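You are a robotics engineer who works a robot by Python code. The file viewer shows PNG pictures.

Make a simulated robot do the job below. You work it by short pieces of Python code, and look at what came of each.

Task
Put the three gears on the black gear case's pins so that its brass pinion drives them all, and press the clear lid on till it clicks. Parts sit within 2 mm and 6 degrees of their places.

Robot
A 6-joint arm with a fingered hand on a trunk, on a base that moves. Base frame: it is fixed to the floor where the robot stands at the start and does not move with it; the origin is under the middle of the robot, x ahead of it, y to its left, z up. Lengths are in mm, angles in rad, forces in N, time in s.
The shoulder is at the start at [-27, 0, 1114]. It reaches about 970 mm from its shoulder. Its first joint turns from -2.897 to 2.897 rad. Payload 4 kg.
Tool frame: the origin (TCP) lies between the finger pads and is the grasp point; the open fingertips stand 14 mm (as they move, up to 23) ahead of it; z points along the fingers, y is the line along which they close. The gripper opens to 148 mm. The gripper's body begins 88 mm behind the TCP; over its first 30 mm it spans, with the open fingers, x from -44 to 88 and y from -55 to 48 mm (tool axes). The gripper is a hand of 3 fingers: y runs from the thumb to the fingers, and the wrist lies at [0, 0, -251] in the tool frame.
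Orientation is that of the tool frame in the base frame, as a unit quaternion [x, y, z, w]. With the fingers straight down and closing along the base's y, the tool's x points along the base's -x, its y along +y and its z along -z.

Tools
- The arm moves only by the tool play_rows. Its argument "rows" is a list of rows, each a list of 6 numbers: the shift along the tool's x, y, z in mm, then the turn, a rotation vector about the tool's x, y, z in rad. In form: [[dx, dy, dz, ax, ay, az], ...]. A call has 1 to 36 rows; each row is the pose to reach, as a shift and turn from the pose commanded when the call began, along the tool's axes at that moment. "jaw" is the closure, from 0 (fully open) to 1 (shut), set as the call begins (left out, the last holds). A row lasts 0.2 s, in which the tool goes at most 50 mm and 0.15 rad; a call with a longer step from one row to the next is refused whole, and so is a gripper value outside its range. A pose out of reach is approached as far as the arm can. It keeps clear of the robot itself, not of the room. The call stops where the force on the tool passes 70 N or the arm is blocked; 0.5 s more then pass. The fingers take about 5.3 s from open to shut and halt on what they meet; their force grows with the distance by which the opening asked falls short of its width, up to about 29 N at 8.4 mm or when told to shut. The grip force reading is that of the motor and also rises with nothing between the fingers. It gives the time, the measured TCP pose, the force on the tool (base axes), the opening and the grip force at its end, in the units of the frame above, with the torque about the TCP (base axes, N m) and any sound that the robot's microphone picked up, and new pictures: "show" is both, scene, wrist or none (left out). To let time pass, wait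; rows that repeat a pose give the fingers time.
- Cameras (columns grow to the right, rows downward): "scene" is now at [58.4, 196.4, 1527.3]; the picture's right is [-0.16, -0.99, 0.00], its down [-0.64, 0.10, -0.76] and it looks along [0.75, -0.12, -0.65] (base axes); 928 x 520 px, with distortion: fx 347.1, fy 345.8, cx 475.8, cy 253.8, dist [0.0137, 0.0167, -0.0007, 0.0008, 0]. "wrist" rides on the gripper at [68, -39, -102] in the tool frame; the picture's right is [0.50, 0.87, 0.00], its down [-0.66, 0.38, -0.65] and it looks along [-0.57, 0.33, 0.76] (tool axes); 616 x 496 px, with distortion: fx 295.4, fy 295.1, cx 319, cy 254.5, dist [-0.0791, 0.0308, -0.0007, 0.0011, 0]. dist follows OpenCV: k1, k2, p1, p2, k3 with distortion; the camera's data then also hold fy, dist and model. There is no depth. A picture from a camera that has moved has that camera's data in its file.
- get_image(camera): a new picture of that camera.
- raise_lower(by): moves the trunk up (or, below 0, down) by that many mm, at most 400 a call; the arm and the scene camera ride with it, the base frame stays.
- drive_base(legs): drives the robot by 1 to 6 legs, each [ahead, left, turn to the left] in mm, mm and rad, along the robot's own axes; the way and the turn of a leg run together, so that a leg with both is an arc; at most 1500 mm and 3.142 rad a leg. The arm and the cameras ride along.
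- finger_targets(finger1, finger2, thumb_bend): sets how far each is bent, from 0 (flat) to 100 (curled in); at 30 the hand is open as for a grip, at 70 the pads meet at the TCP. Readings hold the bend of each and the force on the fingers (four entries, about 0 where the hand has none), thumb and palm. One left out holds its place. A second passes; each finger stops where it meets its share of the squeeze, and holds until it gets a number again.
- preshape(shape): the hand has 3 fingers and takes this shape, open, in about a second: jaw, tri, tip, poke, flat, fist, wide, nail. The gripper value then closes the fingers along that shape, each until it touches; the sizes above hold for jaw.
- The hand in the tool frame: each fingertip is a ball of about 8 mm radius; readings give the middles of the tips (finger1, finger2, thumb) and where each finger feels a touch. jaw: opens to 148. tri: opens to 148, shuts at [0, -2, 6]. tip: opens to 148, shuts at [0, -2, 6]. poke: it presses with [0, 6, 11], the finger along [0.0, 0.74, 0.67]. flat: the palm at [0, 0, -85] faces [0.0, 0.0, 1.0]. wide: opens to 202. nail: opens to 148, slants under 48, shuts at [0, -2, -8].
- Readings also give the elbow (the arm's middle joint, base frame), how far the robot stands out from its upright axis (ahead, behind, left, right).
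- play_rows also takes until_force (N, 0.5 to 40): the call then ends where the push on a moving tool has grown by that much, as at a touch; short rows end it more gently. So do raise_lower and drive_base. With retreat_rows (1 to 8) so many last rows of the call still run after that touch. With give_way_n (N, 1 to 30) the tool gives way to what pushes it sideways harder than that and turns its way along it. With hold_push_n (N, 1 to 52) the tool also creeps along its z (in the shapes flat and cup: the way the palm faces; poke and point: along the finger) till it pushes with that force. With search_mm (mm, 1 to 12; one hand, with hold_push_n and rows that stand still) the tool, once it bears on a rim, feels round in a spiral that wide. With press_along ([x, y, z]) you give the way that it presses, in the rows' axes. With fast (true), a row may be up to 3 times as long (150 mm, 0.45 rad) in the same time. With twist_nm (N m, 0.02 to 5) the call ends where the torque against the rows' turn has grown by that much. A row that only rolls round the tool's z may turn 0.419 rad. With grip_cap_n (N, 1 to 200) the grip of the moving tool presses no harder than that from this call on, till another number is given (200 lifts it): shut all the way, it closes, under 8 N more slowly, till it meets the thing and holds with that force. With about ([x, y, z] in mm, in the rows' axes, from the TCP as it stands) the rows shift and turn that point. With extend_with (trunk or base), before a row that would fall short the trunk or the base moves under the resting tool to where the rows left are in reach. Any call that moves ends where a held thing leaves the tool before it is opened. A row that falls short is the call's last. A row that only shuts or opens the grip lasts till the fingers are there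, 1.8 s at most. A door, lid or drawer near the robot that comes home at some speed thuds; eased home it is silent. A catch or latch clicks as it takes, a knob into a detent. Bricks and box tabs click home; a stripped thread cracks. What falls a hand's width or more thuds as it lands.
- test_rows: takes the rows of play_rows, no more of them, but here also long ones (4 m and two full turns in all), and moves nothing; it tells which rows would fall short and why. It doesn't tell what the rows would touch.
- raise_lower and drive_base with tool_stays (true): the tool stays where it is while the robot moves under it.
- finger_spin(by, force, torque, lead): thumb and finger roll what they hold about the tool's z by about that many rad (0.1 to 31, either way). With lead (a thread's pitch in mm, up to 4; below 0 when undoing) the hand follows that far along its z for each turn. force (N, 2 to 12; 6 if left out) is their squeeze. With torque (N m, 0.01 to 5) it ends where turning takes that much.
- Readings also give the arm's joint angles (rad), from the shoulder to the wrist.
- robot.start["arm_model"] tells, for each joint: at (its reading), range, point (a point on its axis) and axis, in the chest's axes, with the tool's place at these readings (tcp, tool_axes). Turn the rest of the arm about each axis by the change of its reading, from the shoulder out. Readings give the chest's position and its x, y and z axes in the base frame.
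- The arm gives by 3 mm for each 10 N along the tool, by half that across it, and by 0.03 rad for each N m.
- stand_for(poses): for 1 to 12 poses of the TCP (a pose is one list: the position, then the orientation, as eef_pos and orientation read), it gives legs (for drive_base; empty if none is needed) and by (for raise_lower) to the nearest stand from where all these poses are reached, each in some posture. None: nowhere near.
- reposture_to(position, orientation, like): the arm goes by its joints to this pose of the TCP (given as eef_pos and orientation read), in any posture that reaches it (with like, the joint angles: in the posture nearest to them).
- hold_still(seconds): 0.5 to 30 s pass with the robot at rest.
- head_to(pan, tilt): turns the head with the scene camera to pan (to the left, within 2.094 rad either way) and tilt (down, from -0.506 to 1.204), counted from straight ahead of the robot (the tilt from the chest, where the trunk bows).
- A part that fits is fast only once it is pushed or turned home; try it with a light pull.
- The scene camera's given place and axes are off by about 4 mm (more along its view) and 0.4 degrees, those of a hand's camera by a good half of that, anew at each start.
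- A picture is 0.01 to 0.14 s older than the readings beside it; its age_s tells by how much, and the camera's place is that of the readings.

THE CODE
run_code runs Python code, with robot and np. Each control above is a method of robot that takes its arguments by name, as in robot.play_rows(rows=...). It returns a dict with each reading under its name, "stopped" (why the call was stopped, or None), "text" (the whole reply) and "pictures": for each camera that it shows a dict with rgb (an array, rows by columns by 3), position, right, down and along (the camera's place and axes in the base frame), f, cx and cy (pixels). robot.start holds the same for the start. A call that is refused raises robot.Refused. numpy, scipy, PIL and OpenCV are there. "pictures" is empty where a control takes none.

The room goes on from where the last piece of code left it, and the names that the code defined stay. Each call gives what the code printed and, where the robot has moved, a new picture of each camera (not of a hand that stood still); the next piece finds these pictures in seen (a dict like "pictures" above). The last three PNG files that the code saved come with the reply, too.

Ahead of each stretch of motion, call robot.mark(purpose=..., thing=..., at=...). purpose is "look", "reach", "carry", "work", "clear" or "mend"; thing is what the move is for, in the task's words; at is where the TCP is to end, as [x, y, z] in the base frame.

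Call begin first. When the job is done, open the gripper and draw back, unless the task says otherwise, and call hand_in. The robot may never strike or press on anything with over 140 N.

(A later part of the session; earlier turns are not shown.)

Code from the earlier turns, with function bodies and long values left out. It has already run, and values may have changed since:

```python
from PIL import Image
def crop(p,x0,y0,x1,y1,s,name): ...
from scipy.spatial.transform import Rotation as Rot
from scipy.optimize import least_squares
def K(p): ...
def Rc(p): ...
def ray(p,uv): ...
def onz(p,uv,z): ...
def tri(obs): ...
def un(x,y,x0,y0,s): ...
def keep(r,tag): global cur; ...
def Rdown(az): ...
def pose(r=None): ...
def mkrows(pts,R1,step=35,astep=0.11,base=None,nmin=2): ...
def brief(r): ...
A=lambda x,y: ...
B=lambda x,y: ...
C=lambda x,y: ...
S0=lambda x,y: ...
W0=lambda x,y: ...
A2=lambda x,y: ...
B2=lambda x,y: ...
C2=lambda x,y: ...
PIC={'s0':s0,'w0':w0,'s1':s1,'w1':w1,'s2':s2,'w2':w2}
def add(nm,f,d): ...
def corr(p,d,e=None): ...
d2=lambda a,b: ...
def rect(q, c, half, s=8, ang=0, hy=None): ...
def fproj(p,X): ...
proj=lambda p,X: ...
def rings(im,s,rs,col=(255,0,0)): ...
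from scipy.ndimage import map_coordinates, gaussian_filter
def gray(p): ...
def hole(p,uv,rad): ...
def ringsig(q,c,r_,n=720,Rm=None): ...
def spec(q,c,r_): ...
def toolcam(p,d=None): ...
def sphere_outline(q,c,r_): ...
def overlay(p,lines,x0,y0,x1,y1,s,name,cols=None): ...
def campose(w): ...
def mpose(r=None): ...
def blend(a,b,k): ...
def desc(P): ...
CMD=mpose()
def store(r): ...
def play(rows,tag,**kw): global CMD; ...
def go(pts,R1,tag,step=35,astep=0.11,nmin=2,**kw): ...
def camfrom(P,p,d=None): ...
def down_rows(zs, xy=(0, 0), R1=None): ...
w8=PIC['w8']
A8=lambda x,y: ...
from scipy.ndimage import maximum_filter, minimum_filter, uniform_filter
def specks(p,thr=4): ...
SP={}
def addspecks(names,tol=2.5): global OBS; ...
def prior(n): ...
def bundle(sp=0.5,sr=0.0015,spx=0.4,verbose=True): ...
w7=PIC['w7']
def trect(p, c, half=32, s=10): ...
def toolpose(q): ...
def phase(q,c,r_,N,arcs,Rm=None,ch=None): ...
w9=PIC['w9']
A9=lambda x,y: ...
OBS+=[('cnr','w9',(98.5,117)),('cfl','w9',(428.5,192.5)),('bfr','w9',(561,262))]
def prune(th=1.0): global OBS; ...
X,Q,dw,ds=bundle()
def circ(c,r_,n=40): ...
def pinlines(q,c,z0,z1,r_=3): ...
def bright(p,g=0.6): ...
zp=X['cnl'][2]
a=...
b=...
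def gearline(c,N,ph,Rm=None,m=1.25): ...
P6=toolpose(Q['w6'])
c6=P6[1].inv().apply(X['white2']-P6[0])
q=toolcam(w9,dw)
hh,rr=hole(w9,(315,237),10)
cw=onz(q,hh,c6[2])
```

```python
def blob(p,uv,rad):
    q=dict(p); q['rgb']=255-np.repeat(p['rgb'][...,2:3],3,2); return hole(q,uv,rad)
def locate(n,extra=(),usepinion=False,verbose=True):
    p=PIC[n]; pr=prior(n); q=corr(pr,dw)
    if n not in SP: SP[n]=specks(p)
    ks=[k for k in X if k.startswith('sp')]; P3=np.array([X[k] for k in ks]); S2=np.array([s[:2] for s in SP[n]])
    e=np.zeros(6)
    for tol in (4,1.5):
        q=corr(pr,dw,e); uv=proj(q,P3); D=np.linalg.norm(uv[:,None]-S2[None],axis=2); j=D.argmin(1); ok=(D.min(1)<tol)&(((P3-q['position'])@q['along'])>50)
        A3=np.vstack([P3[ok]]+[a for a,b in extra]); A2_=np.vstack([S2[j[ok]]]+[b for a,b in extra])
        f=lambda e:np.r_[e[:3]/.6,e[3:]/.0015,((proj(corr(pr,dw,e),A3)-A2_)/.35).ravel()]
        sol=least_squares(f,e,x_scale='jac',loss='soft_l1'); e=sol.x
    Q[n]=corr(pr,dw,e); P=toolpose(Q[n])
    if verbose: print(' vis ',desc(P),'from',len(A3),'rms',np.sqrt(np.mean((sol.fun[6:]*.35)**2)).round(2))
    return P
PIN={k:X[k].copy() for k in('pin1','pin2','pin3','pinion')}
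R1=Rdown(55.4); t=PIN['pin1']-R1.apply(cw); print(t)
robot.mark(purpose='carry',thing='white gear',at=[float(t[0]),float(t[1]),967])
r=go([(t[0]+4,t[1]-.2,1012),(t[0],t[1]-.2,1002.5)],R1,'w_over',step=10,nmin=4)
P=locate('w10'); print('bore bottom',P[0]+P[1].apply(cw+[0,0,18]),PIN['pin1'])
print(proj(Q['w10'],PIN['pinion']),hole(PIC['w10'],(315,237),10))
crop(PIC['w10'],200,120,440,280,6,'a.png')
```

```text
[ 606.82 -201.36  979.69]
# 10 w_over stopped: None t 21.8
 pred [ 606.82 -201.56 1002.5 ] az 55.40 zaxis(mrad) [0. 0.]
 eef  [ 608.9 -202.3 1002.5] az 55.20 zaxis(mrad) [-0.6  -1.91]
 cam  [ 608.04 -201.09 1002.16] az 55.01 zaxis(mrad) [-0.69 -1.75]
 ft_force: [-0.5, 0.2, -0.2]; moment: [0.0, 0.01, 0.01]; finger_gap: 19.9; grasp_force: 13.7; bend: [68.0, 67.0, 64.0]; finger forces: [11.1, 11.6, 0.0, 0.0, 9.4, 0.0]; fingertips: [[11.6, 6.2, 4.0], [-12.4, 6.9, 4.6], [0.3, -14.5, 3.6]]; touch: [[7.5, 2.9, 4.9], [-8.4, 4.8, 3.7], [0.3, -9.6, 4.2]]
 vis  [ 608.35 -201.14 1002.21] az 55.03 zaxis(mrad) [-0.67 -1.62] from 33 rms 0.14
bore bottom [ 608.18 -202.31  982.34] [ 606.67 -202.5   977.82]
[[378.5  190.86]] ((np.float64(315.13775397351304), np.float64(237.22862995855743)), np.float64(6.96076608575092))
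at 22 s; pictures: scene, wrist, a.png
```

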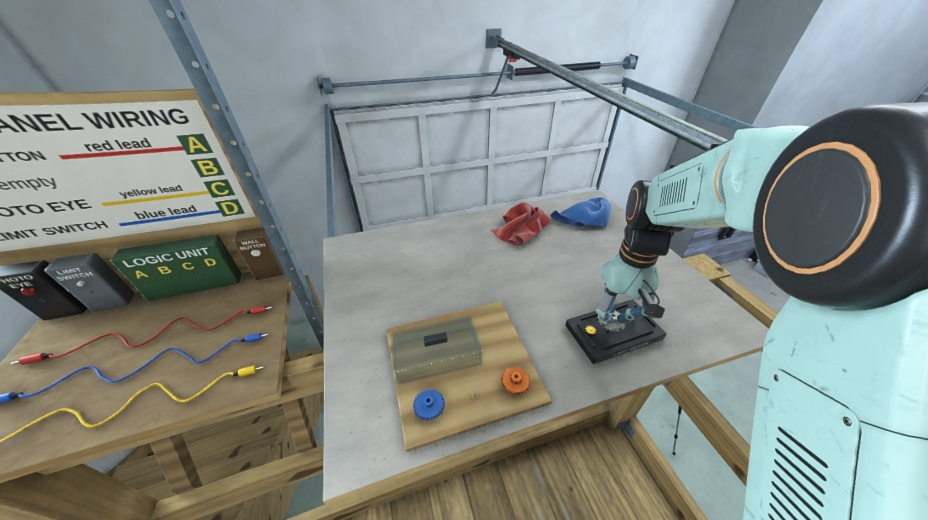

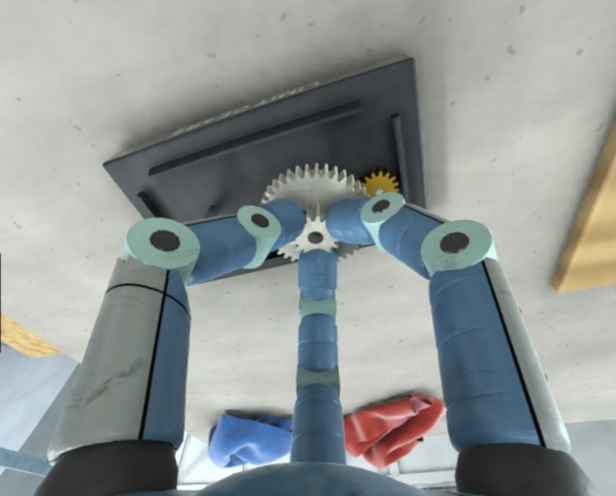

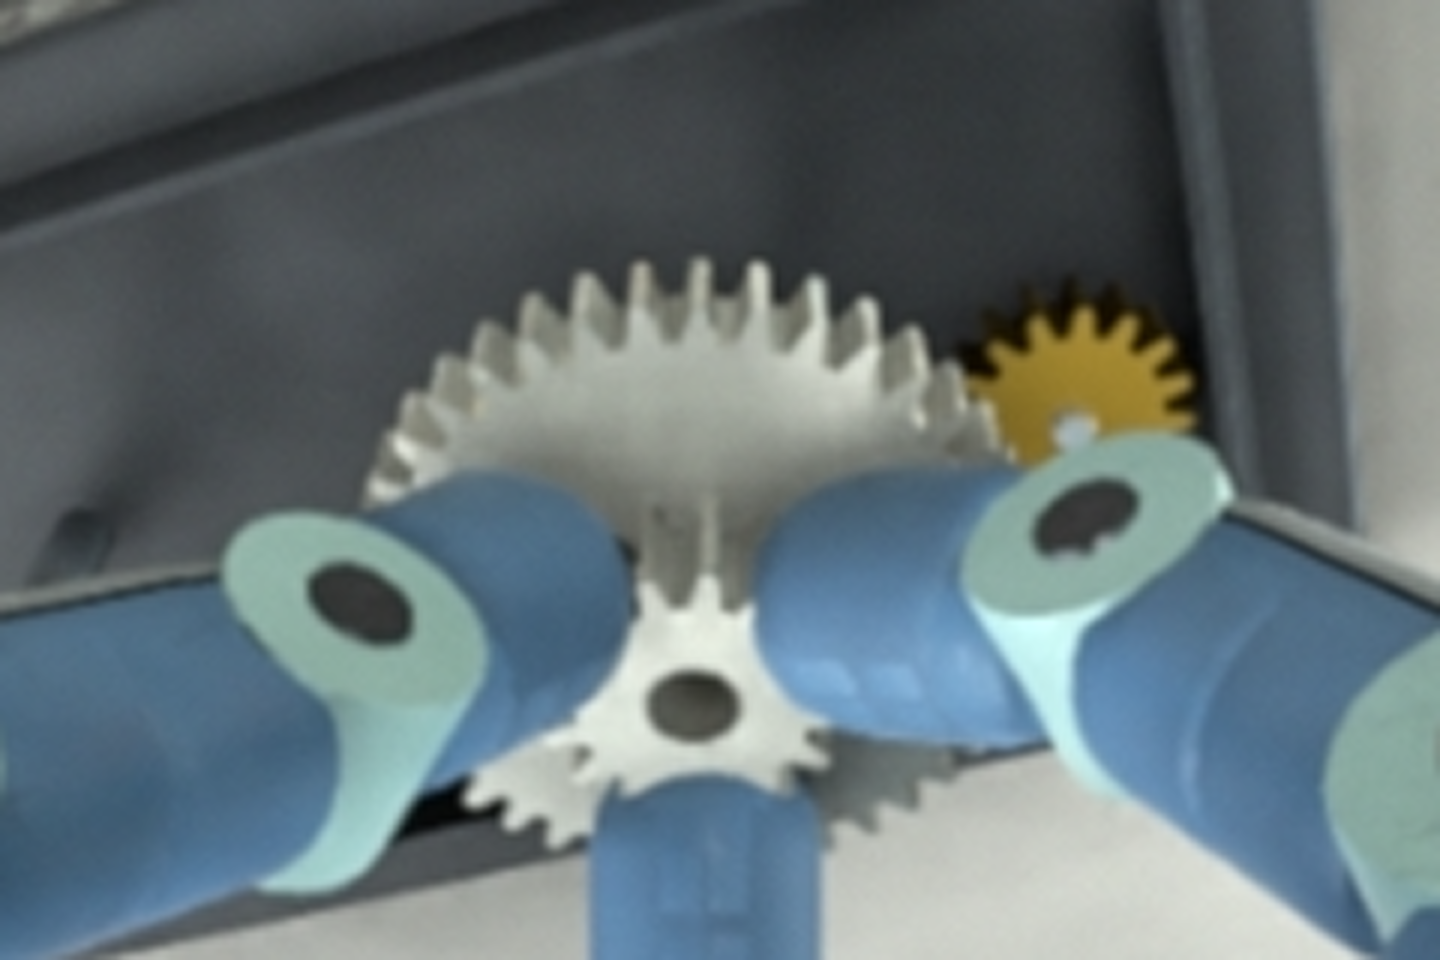

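```python
r=play(down_rows([1,2,3,4,5,6.5,8,10,13,16,19,22],(-1.4,-0.15),CMD[1]*Rot.from_rotvec([0,0,-0.004])),'w_on',until_force=4)
P=locate('w11'); hh,rr=hole(PIC['w11'],(315,237),10); print('bore bottom',P[0]+P[1].apply(cw+[0,0,18]),PIN['pin1'],hh)
crop(PIC['w11'],200,120,440,280,6,'a.png')
```

```text
# 11 w_on stopped: stopped in row 9: the force on the tool changed by as much as was asked; the commanded pose now lies on the row's line, as far along as the tool got t 24.1
 pred [ 605.92 -201.75  980.45] az 55.54 zaxis(mrad) [-0.19 -0.55]
 eef  [ 606.4 -202.5  995.4] az 55.67 zaxis(mrad) [-0.59 -1.91]
 cam  [ 607.15 -201.56  996.11] az 55.53 zaxis(mrad) [-1.18 -0.61]
 ft_force: [0.7, 0.6, 0.3]; moment: [0.01, -0.04, 0.0]; finger_gap: 19.5; grasp_force: 14.2; bend: [68.0, 67.0, 65.0]; finger forces: [10.8, 13.3, 0.0, 0.0, 8.7, 0.1]; fingertips: [[11.6, 6.2, 4.0], [-11.4, 6.9, 4.5], [0.3, -14.5, 3.6]]; touch: [[6.8, 4.3, 4.0], [-8.6, 3.5, 4.1], [-0.2, -10.1, 3.7]]; stopped in row 9: the force on the tool changed by as much as was asked; the commanded pose now lies on the row's line, as far along as the tool got
 vis  [ 606.45 -201.43  995.2 ] az 55.54 zaxis(mrad) [ 0.06 -1.63] from 31 rms 0.28
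bore bottom [ 606.31 -202.6   975.33] [ 606.67 -202.5   977.82] (np.float64(315.60180635257814), np.float64(237.1834150872431))
at 24 s; pictures: scene, wrist, a.png
```

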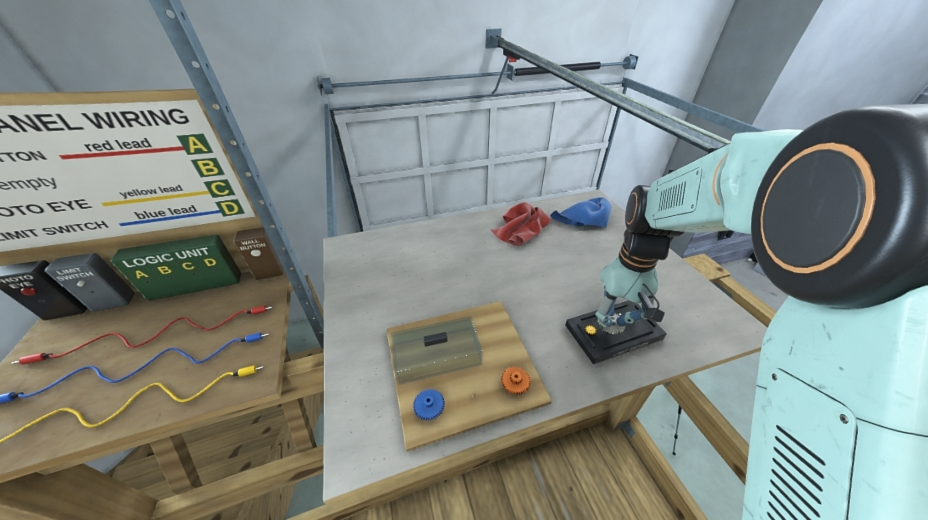

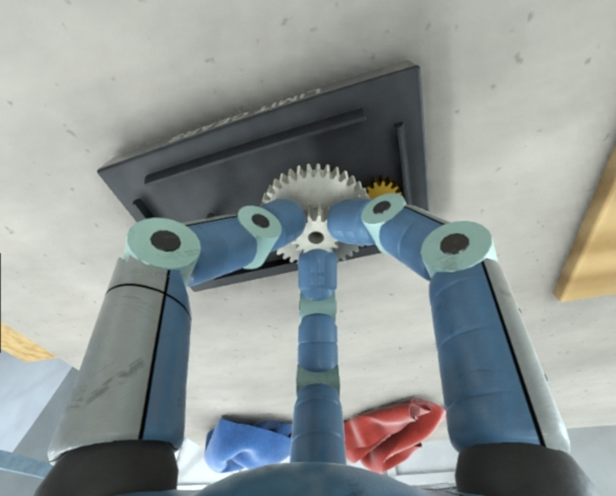

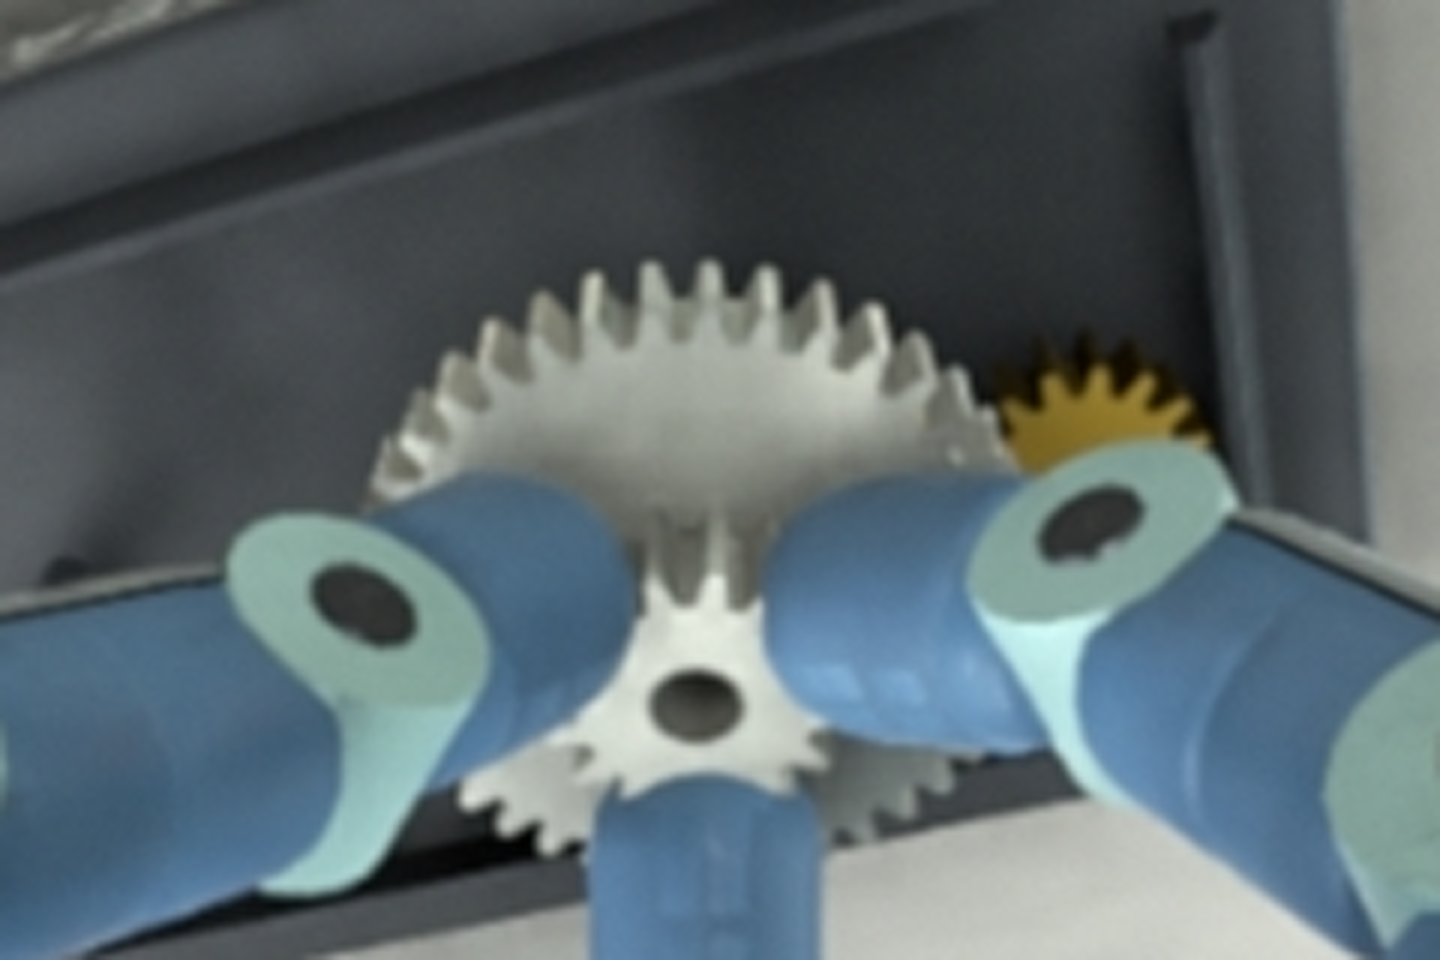

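```python
r=play(down_rows([0,0.3,1,2,3,4.5,6,8,11,14,17],(0.5,0.35)),'w_on2',until_force=5)
P=locate('w12'); hh,rr=hole(PIC['w12'],(315,237),10); print('bore bottom',P[0]+P[1].apply(cw+[0,0,18]),PIN['pin1'],hh)
crop(PIC['w12'],200,120,440,280,6,'a.png')
```

```text
# 12 w_on2 stopped: None t 26.6
 pred [ 607.27 -201.68  978.76] az 55.56 zaxis(mrad) [-0.4  -0.76]
 eef  [ 607.2 -201.5  979.8] az 55.67 zaxis(mrad) [0. 0.]
 cam  [ 606.67 -199.8   978.68] az 55.57 zaxis(mrad) [ 0.92 -0.56]
 ft_force: [2.9, -0.1, 1.1]; moment: [-0.04, -0.02, 0.01]; finger_gap: 19.5; grasp_force: 13.9; bend: [68.0, 67.0, 65.0]; finger forces: [11.0, 15.7, 0.1, 0.1, 8.8, 0.1]; fingertips: [[10.9, 6.4, 4.5], [-13.3, 6.4, 4.5], [0.3, -14.5, 3.6]]; touch: [[7.4, 3.6, 4.0], [-8.4, 3.9, 4.8], [-0.2, -9.7, 4.3]]
 vis  [ 607.29 -200.96  978.79] az 55.53 zaxis(mrad) [ 0.37 -1.88] from 29 rms 0.24
bore bottom [ 607.15 -202.14  958.92] [ 606.67 -202.5   977.82] (np.float64(314.7416050349207), np.float64(238.71700224441807))
at 27 s; pictures: scene, wrist, a.png
```

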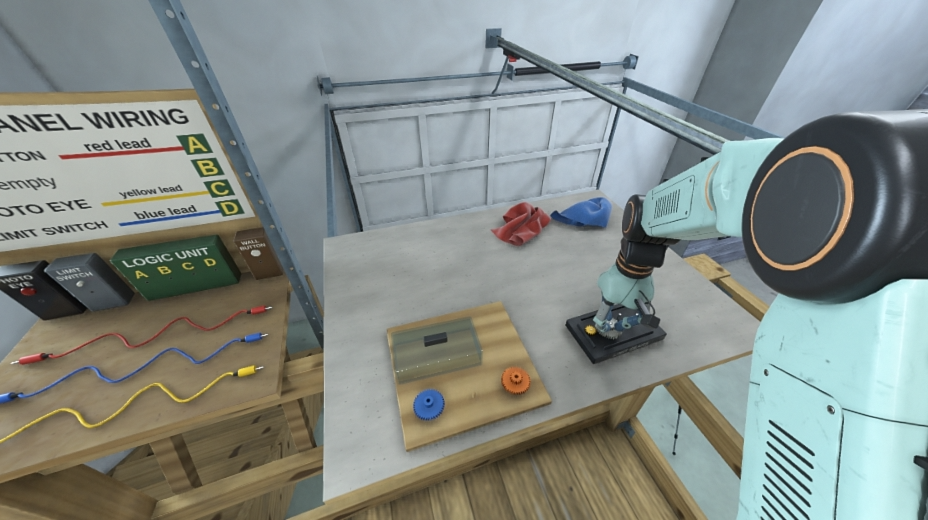

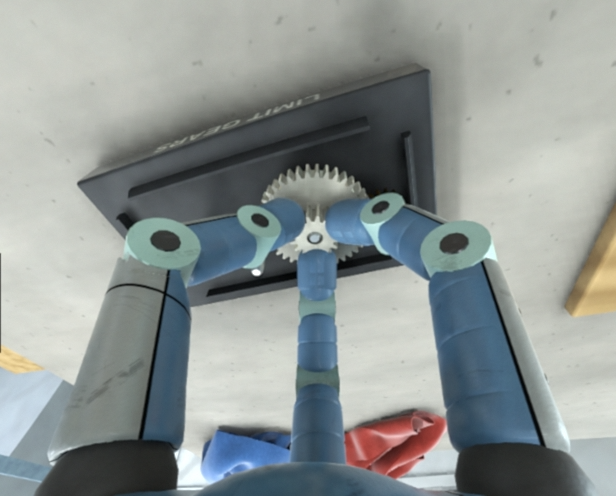

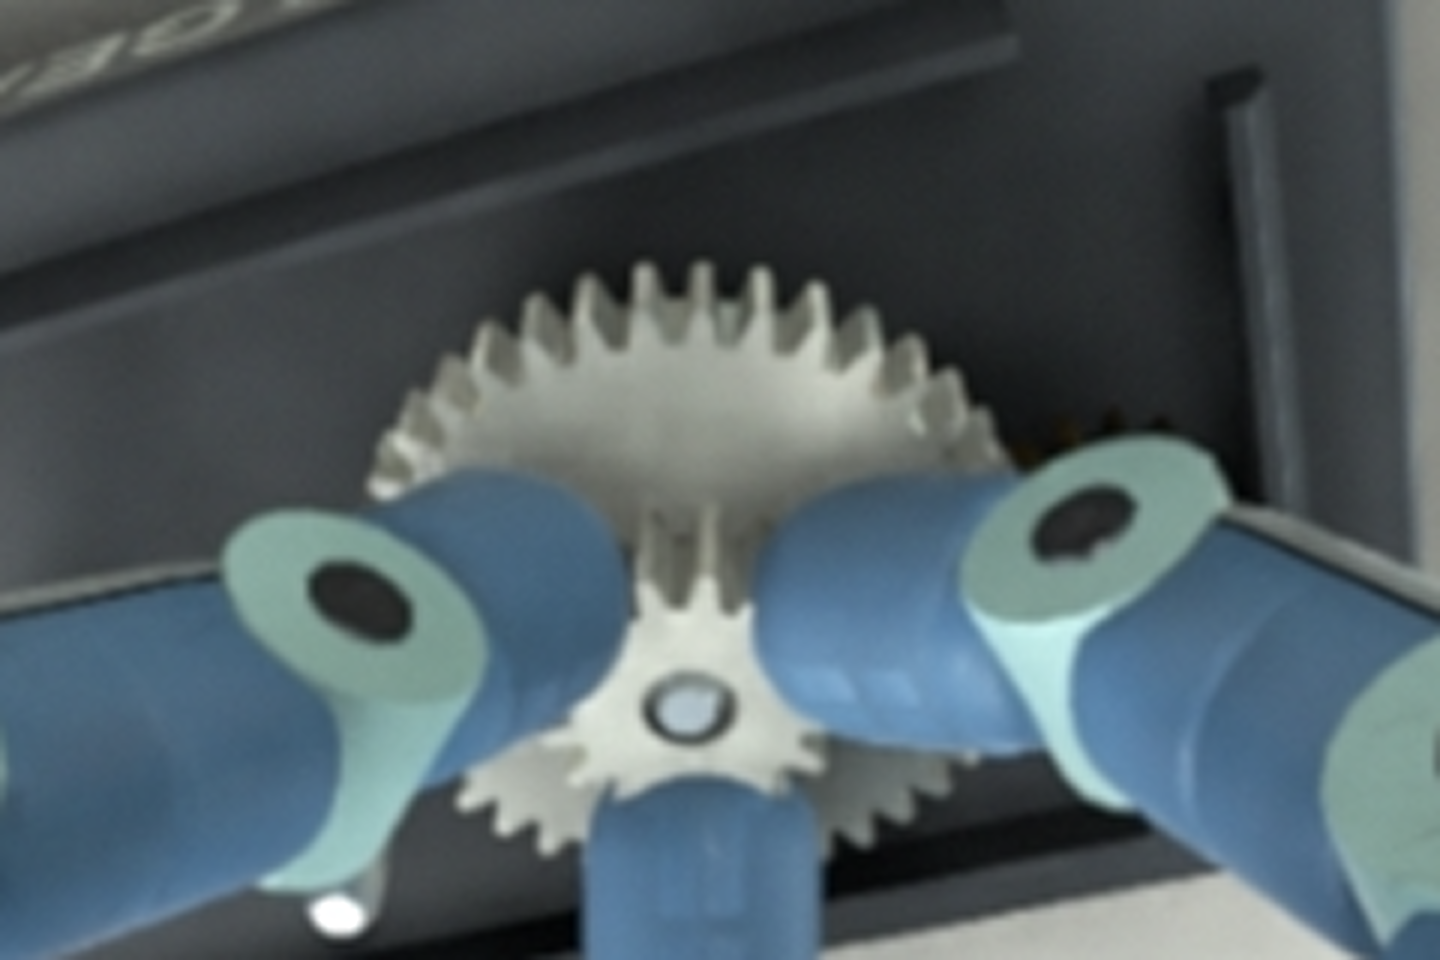

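```python
r=play(down_rows([1,2,3,4,5,6.5,8,9.5,10.5,11.5,12.5,13.5,14.5],(0.55,-0.1)),'w_seat',until_force=5)
P=locate('w13'); print('bore bottom',P[0]+P[1].apply(cw+[0,0,18]),PIN['pin1'])
crop(PIC['w13'],200,120,440,280,6,'a.png'); crop(PIC['s13'],555,285,675,370,10,'b.png')
```

```text
# 13 w_seat stopped: None t 29.4
 pred [ 607.72 -201.47  964.4 ] az 55.58 zaxis(mrad) [-0.14 -0.62]
 eef  [ 608.2 -202.2  966.2] az 55.67 zaxis(mrad) [-0.59 -1.91]
 cam  [ 608.58 -199.45  967.1 ] az 55.52 zaxis(mrad) [ 1.06 -2.35]
 ft_force: [3.5, -0.5, 2.3]; moment: [0.01, -0.05, -0.03]; finger_gap: 19.5; grasp_force: 14.6; bend: [68.0, 67.0, 65.0]; finger forces: [10.7, 16.4, 0.0, 0.0, 9.7, 0.0]; fingertips: [[10.9, 6.4, 4.5], [-13.3, 6.4, 4.5], [0.3, -14.5, 3.6]]; touch: [[6.6, 3.2, 4.4], [-9.2, 4.8, 5.5], [0.4, -10.3, 5.0]]
 vis  [ 607.35 -201.08  965.29] az 55.54 zaxis(mrad) [ 0.4  -2.27] from 33 rms 0.24
bore bottom [ 607.21 -202.26  945.42] [ 606.67 -202.5   977.82]
at 29 s; pictures: scene, wrist, a.png, b.png
```

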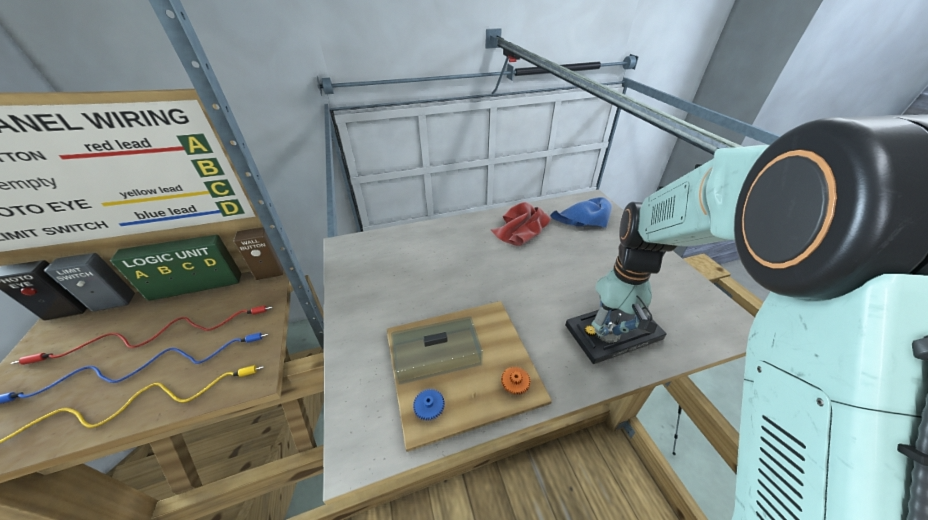

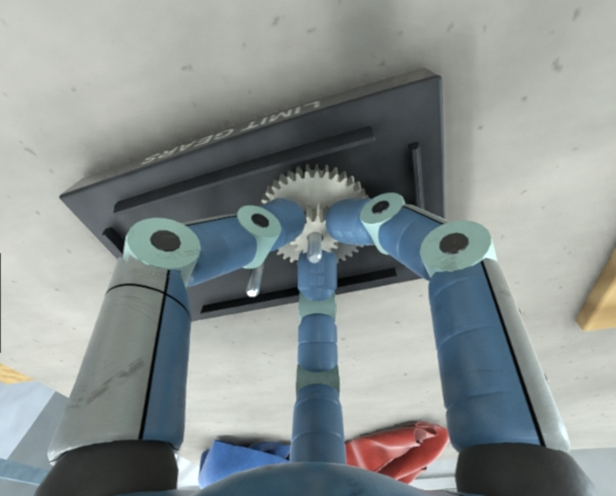

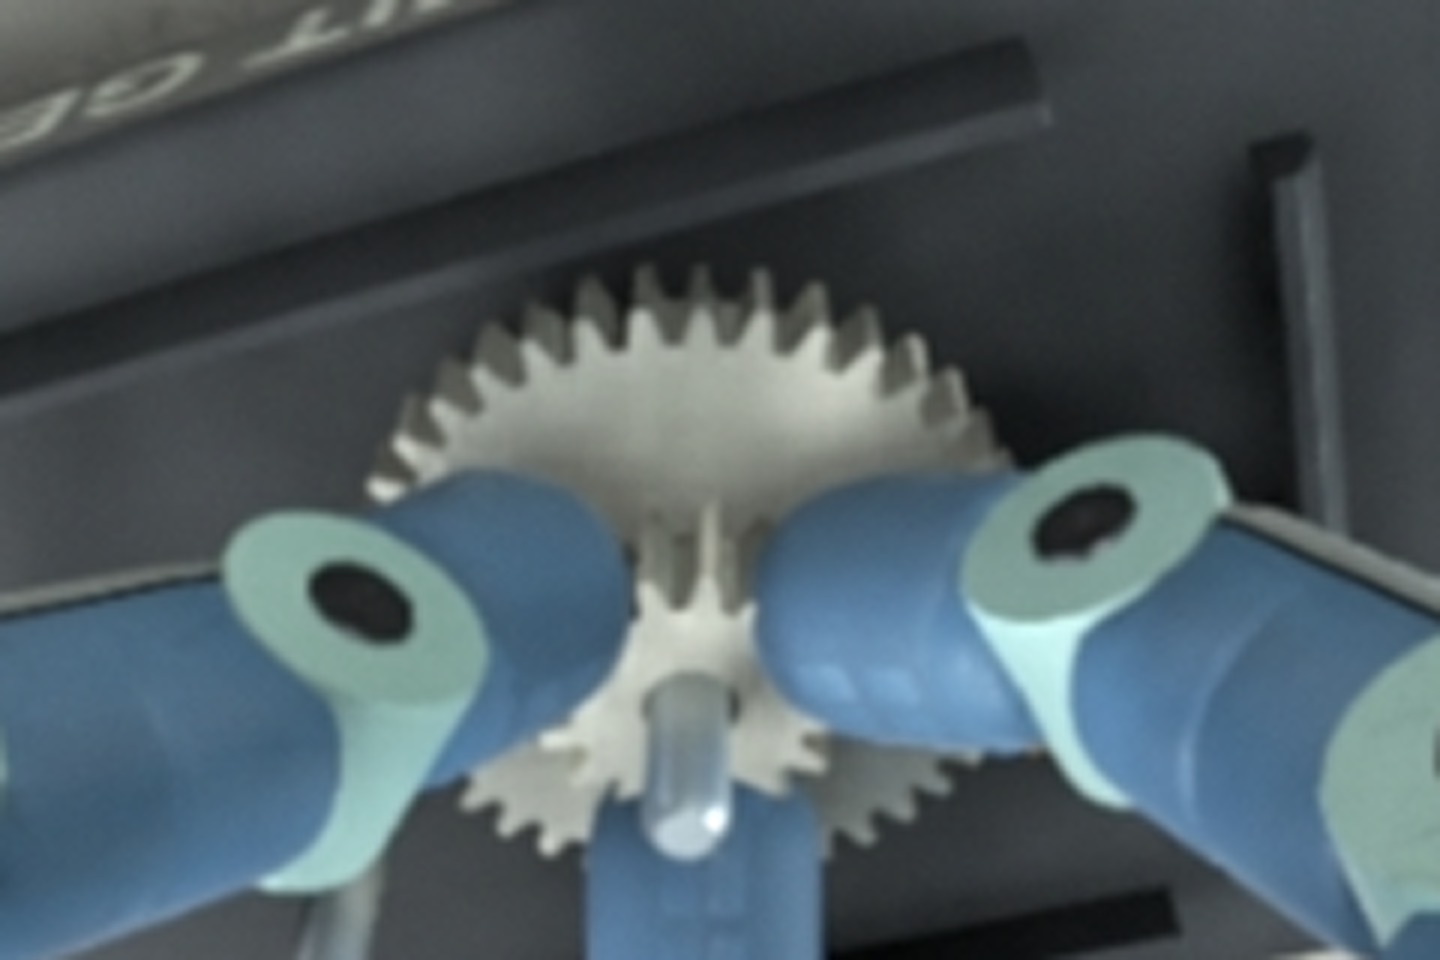

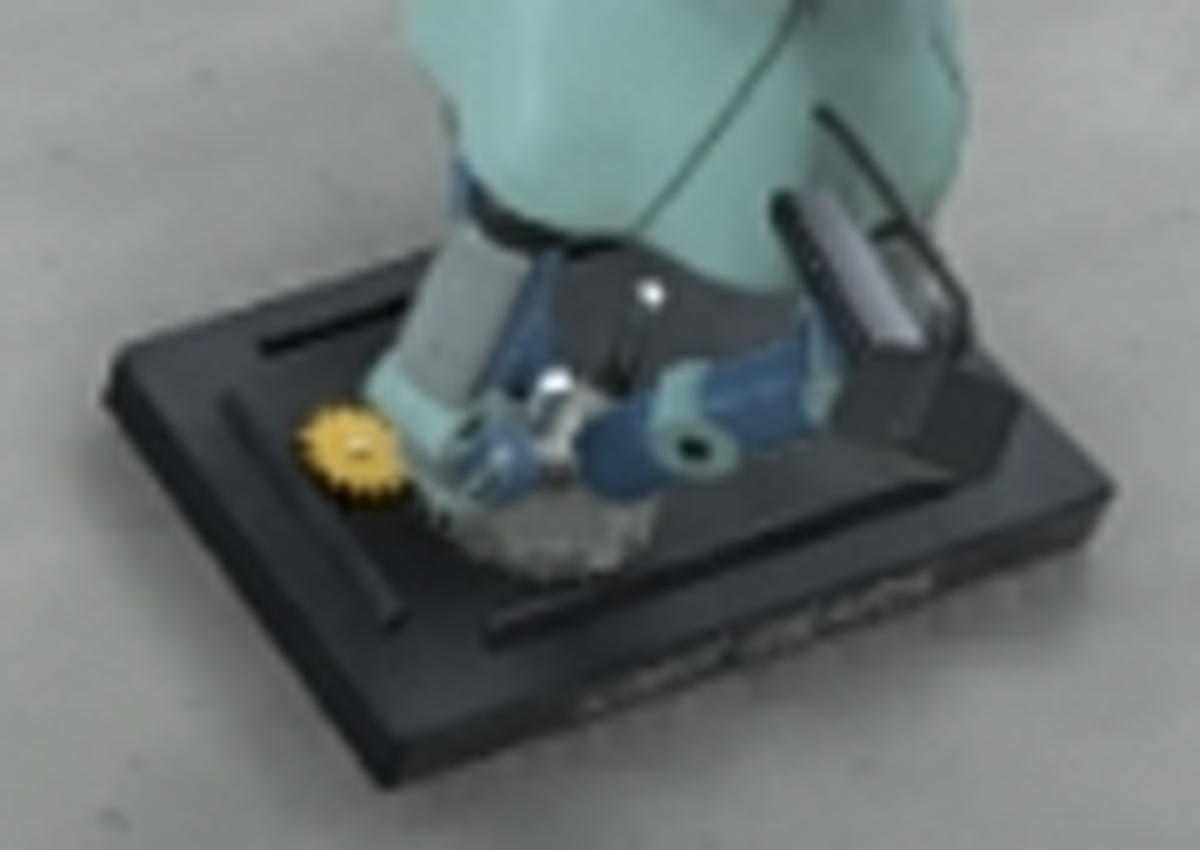

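```python
robot.mark(purpose='clear',thing='white gear',at=[607.5,-201,1000])
r=play([[0,0,0,0,0,0]],'w_open',jaw=0.79)
crop(PIC['w14'],200,120,440,280,6,'a.png')
if r['finger_gap']>27:
    robot.mark(purpose='reach',thing='orange gear',at=[527.5,11.6,968])
    r=go([(607.5,-201,1035),(570,-100,1040),(527.5,11.6,1030),(527.5,11.6,992)],Rdown(15),'o_near',step=30)
    P=locate('w15')
    crop(PIC['w15'],200,120,440,280,6,'b.png'); crop(PIC['s15'],555,285,675,370,10,'c.png')
```

```text
# 14 w_open stopped: None t 31.0
 pred [ 607.92 -201.28  965.07] az 55.58 zaxis(mrad) [-0.03 -1.07]
 eef  [ 608.1 -202.2  966.4] az 55.67 zaxis(mrad) [-1.91  0.59]
 cam  [ 608.52 -199.39  967.27] az 55.51 zaxis(mrad) [-0.48 -1.68]
 ft_force: [0.2, -0.7, 0.6]; mean force: [0.52, -0.24, 0.87]; moment: [-0.01, 0.01, 0.03]; finger_gap: 29.9; grasp_force: 0.1; bend: [65.0, 64.0, 62.0]; finger forces: [0.4, 0.2, 0.0, 0.0, 0.1, 0.0]; fingertips: [[16.4, 8.8, 6.1], [-18.4, 10.4, 4.4], [0.3, -20.2, 3.5]]; touch: [[12.6, 12.4, 13.9], -, -]
# 15 o_near stopped: None t 34.7
 pred [527.5  11.6 992. ] az 15.00 zaxis(mrad) [ 0. -0.]
 eef  [525.7  11.6 990.9] az 14.95 zaxis(mrad) [-0.74  5.61]
 cam  [524.72  13.09 991.63] az 14.94 zaxis(mrad) [-0.41  4.44]
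 ft_force: [0.3, -0.6, -0.6]; moment: [-0.02, 0.01, 0.0]; finger_gap: 29.5; grasp_force: 0.0; bend: [62.0, 62.0, 62.0]; finger forces: [0.0, 0.0, 0.0, 0.1, 0.0, 0.0]; fingertips: [[20.3, 10.6, 5.6], [-20.2, 12.0, 6.2], [-0.2, -23.1, 6.0]]
 vis  [525.5   11.34 990.99] az 14.92 zaxis(mrad) [-0.7  4.6] from 14 rms 0.2
at 35 s; pictures: scene, wrist, a.png, b.png, c.png
```

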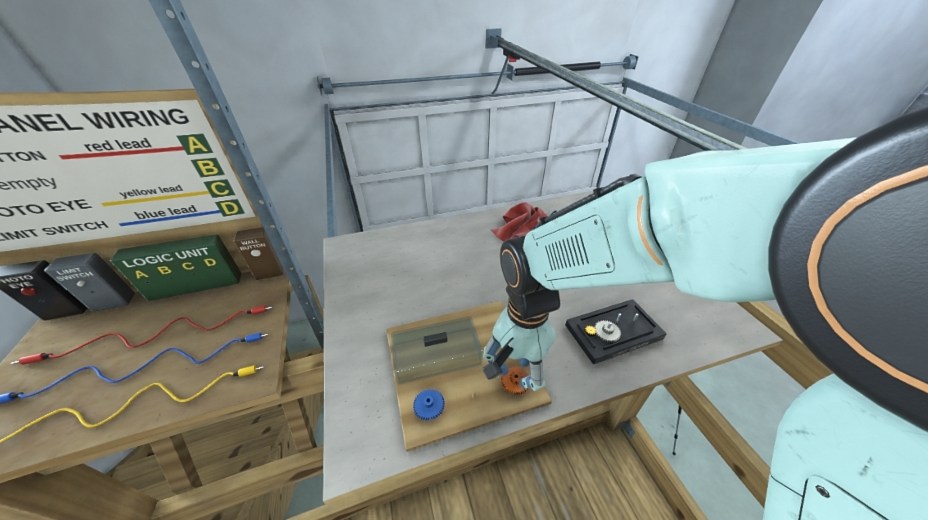

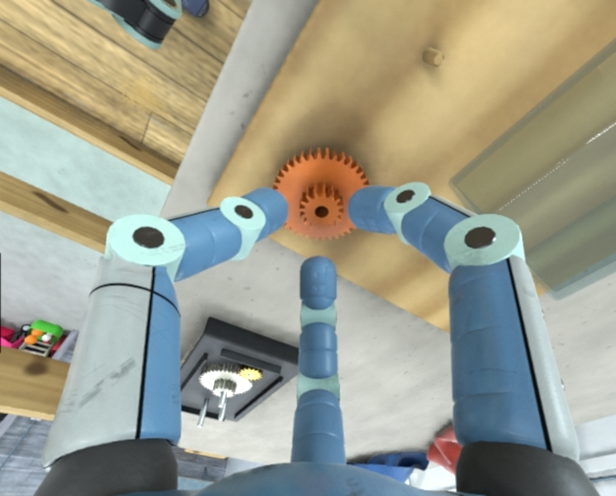

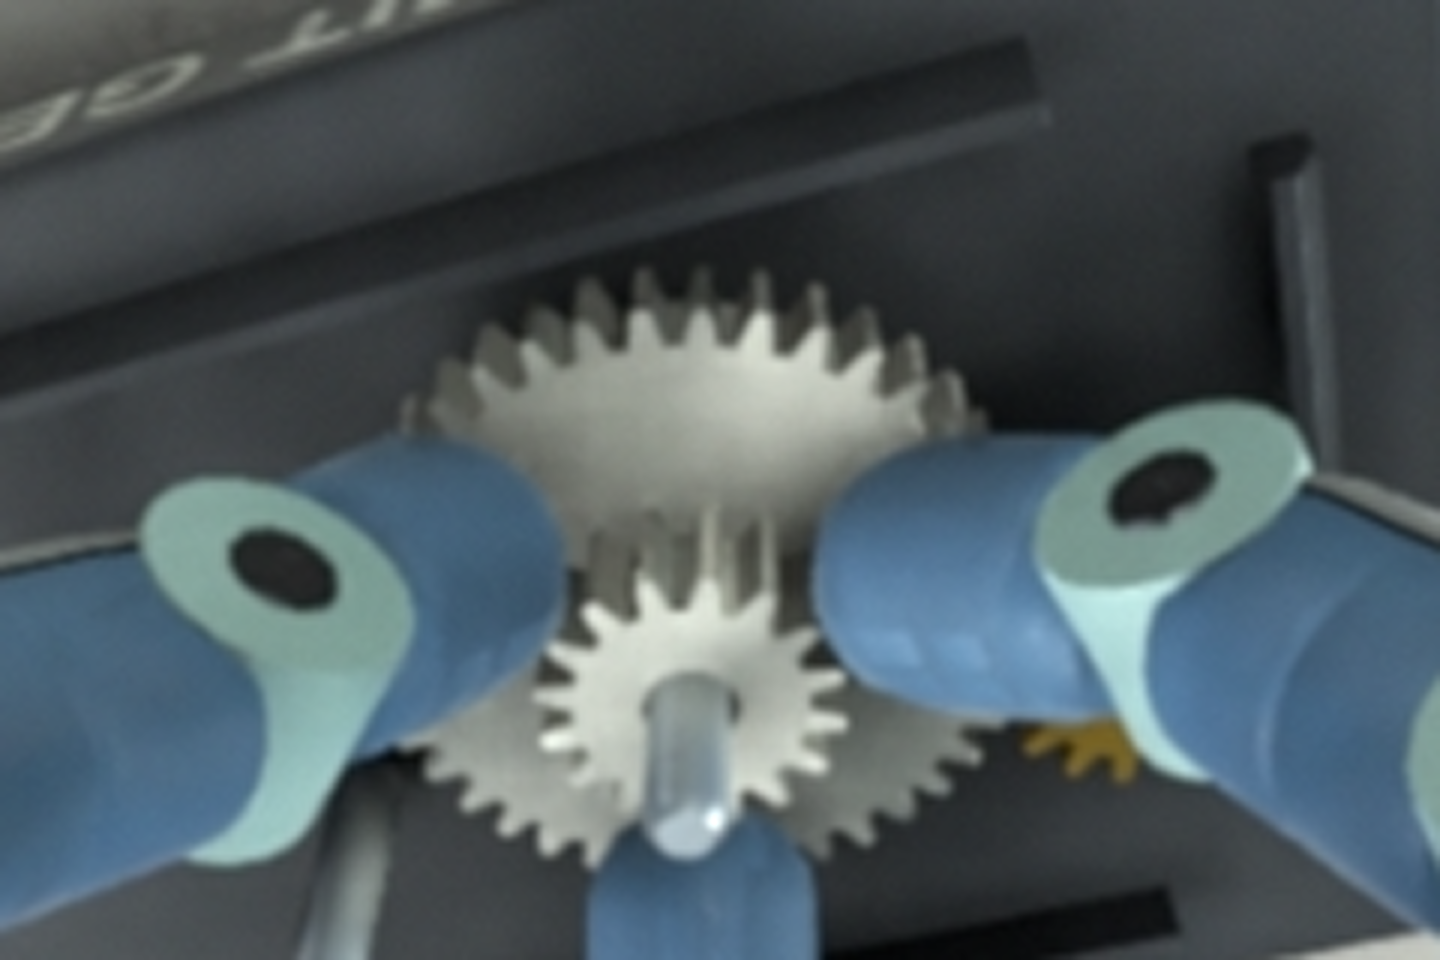

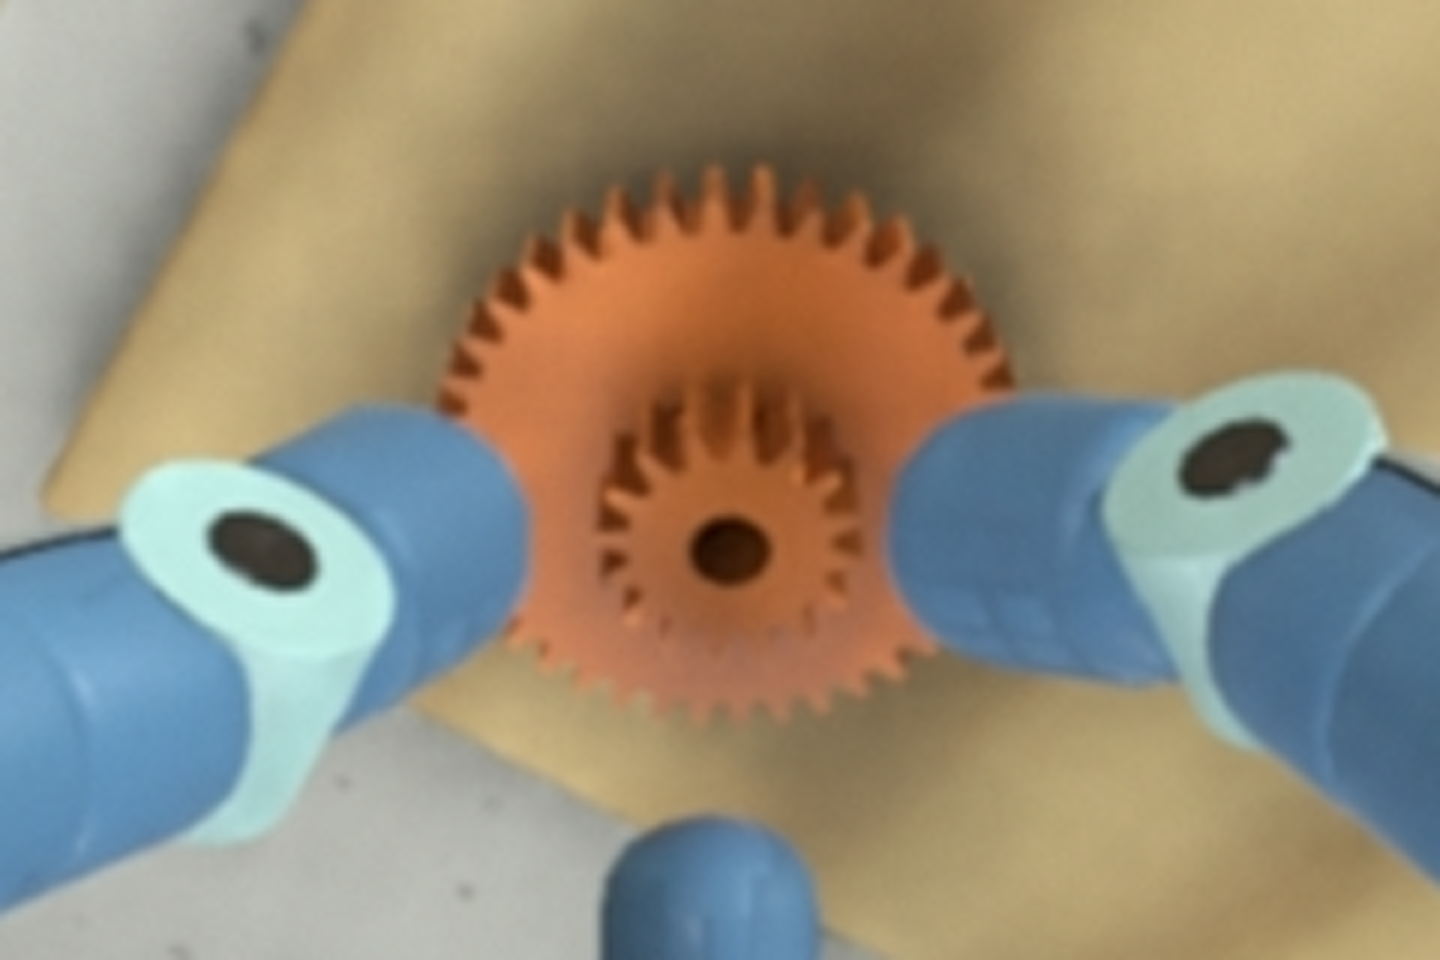

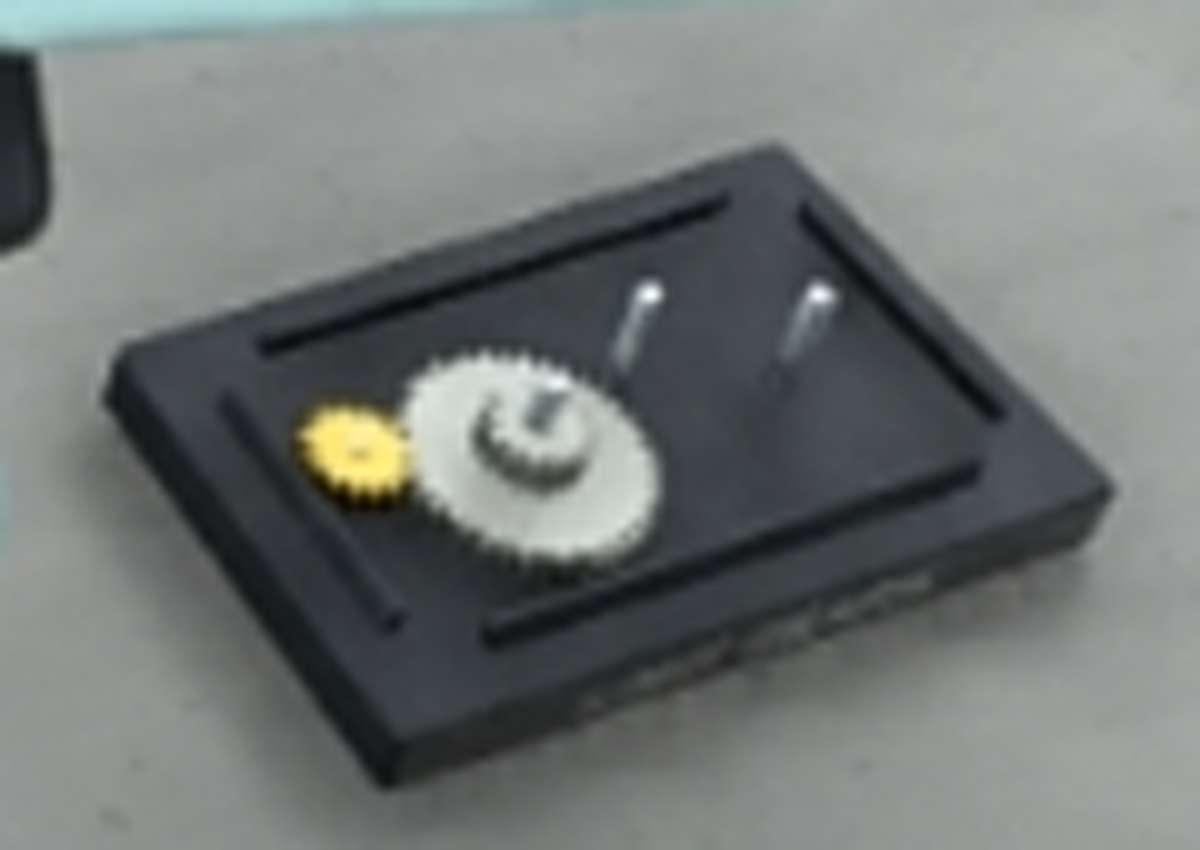

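```python
G=lambda x,y:un(x,y,200,120,6)
w15=PIC['w15']; h15,rr=hole(w15,G(730,550),10); print(h15,rr)
OBS+=[('orange','w15',h15),('bnr','w15',G(35,505)),('pin1','w13',G(679,833)),('pin1','w12',G(687,712)),('pin2','w12',G(336,917))]
# the earlier pin marks were on the bright tip, a little under the top face: keep them, they are within the noise
addspecks(['w1','w2','w3','w4','w5','w6','w8','w9','w10','w12','w13','w15'],1.8)
import time; t0=time.time()
X,Q2,dw,ds=bundle(verbose=False); Q.update(Q2); prune(); X,Q2,dw,ds=bundle(); Q.update(Q2); print(time.time()-t0)
P=toolpose(Q['w15']); print(desc(P),'orange in tool',P[1].inv().apply(X['orange']-P[0]))
print(d2('pinion','pin1'),d2('pin1','pin2'),d2('pin2','pin3'))
q=Q['w15']; ph=spec(q,X['orange']-[0,0,10],24.8); print(ph)
overlay(w15,[proj(q,gearline(X['orange']-[0,0,10],40,2.6)),proj(q,gearline(X['orange'],16,-6.4))],260,140,380,250,10,'a.png',[(0,255,0)]*2);
```

```text
(np.float64(321.05238437381814), np.float64(211.34560391914977)) 6.253498780427544
105 specks {'w1': 13, 'w2': 42, 'w3': 40, 'w4': 43, 'w5': 32, 'w6': 31, 'w8': 26, 'w9': 49, 'w10': 57, 'w12': 50, 'w13': 51, 'w15': 14}
cost 136.4 dof 831 dw [ 1.   -0.51  0.81] [ 1.28 -1.92  1.14] +- [0.56 1.26 1.61] ds [ -2.29  -1.38 -11.54] [-0.1   6.77 -5.34]
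pruned 5
cost 115.0 dof 773 dw [ 0.97 -0.51  0.78] [ 1.29 -1.93  1.16] +- [0.56 1.26 1.61] ds [ -2.29  -1.36 -11.54] [-0.06  6.83 -5.34]
s0 [ 0.2  -0.19  0.16] [ 0.13 -0.16 -0.04]
s1 [-0.11  0.27  0.29] [-0.08 -0.21 -0.81]
s2 [-0.02  0.05  0.01] [-0.34  0.1   0.03]
w0 [-0.9   0.3   0.61] [ 1.86 -2.43  0.22]
w1 [0.16 0.35 0.03] [-0.96 -0.06  0.02]
w10 [-0.08  0.6   0.03] [ 0.59 -0.11 -0.58]
w12 [ 0.39 -0.14 -0.33] [-1.16 -0.13 -0.77]
w13 [-0.99 -0.17 -1.18] [ 0.03 -0.12 -0.32]
w15 [ 0.12 -0.27 -0.04] [-0.49  0.12 -0.86]
w2 [ 0.25 -0.59  0.2 ] [-1.25 -0.63  0.79]
w3 [-0.45  0.96 -0.14] [0.69 0.14 0.09]
w4 [-0.31 -0.3  -0.14] [0.   0.49 0.37]
w5 [-0.38 -0.08  0.44] [0.89 0.64 0.06]
w6 [ 0.53 -0.29  0.05] [-0.14 -0.15  0.57]
w8 [0.5  0.08 1.1 ] [-0.22  1.05  1.65]
w9 [ 0.21  0.43 -0.15] [ 0.73  0.14 -1.19]
bfl [690.84 248.52 940.13] +- [0.92 0.94 2.04] maxres 0.2
bfr [731.33  -4.94 940.08] +- [0.78 0.65 2.02] maxres 1.5
blue [502.02 169.07 976.4 ] +- [0.97 0.88 2.38] maxres 0.4
bnl [446.16 209.16 940.1 ] +- [0.79 0.84 2.04] maxres 0.5
bnr [485.97 -43.34 940.14] +- [0.65 0.67 2.03] maxres 0.8
cfl [ 651.08 -132.14  947.1 ] +- [0.69 0.63 2.01] maxres 0.9
cfl_b [ 651.4  -132.59  928.37] +- [0.68 0.66 2.  ] maxres 0.5
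cfr [ 686.12 -303.    947.16] +- [0.94 0.98 2.03] maxres 0.7
cnl [ 551.   -151.48  947.09] +- [0.65 0.63 2.03] maxres 0.7
cnl_b [ 551.1  -153.06  928.35] +- [0.71 0.68 2.  ] maxres 0.6
cnr [ 585.8  -322.74  947.19] +- [0.8  0.84 2.03] maxres 1.0
orange [528.24  11.78 965.09] +- [0.76 0.69 2.25] maxres 0.5
pin1 [ 607.17 -202.33  977.86] +- [0.71 0.64 2.  ] maxres 0.7
pin2 [ 625.51 -232.17  977.82] +- [0.79 0.7  2.01] maxres 0.6
pin3 [ 620.32 -266.63  977.75] +- [0.78 0.75 2.01] maxres 1.0
pinion [ 612.32 -167.58  957.07] +- [0.69 0.63 2.05] maxres 0.7
white [672.72  20.84 957.99] +- [0.85 0.6  2.24] maxres 0.4
white2 [620.82  24.02 956.97] +- [0.63 0.57 2.03] maxres 0.2
10.75351357460022
[525.27  11.98 991.24] az 14.90 zaxis(mrad) [-0.69  4.54] orange in tool [-1.08  2.8  26.15]
35.13022076813277 35.0234350811931 34.84885682286808
[(40, np.float64(15.6), np.float64(2.9)), (41, np.float64(8.7), np.float64(-2.64)), (39, np.float64(8.2), np.float64(-0.63))]
at 35 s; pictures: a.png
```

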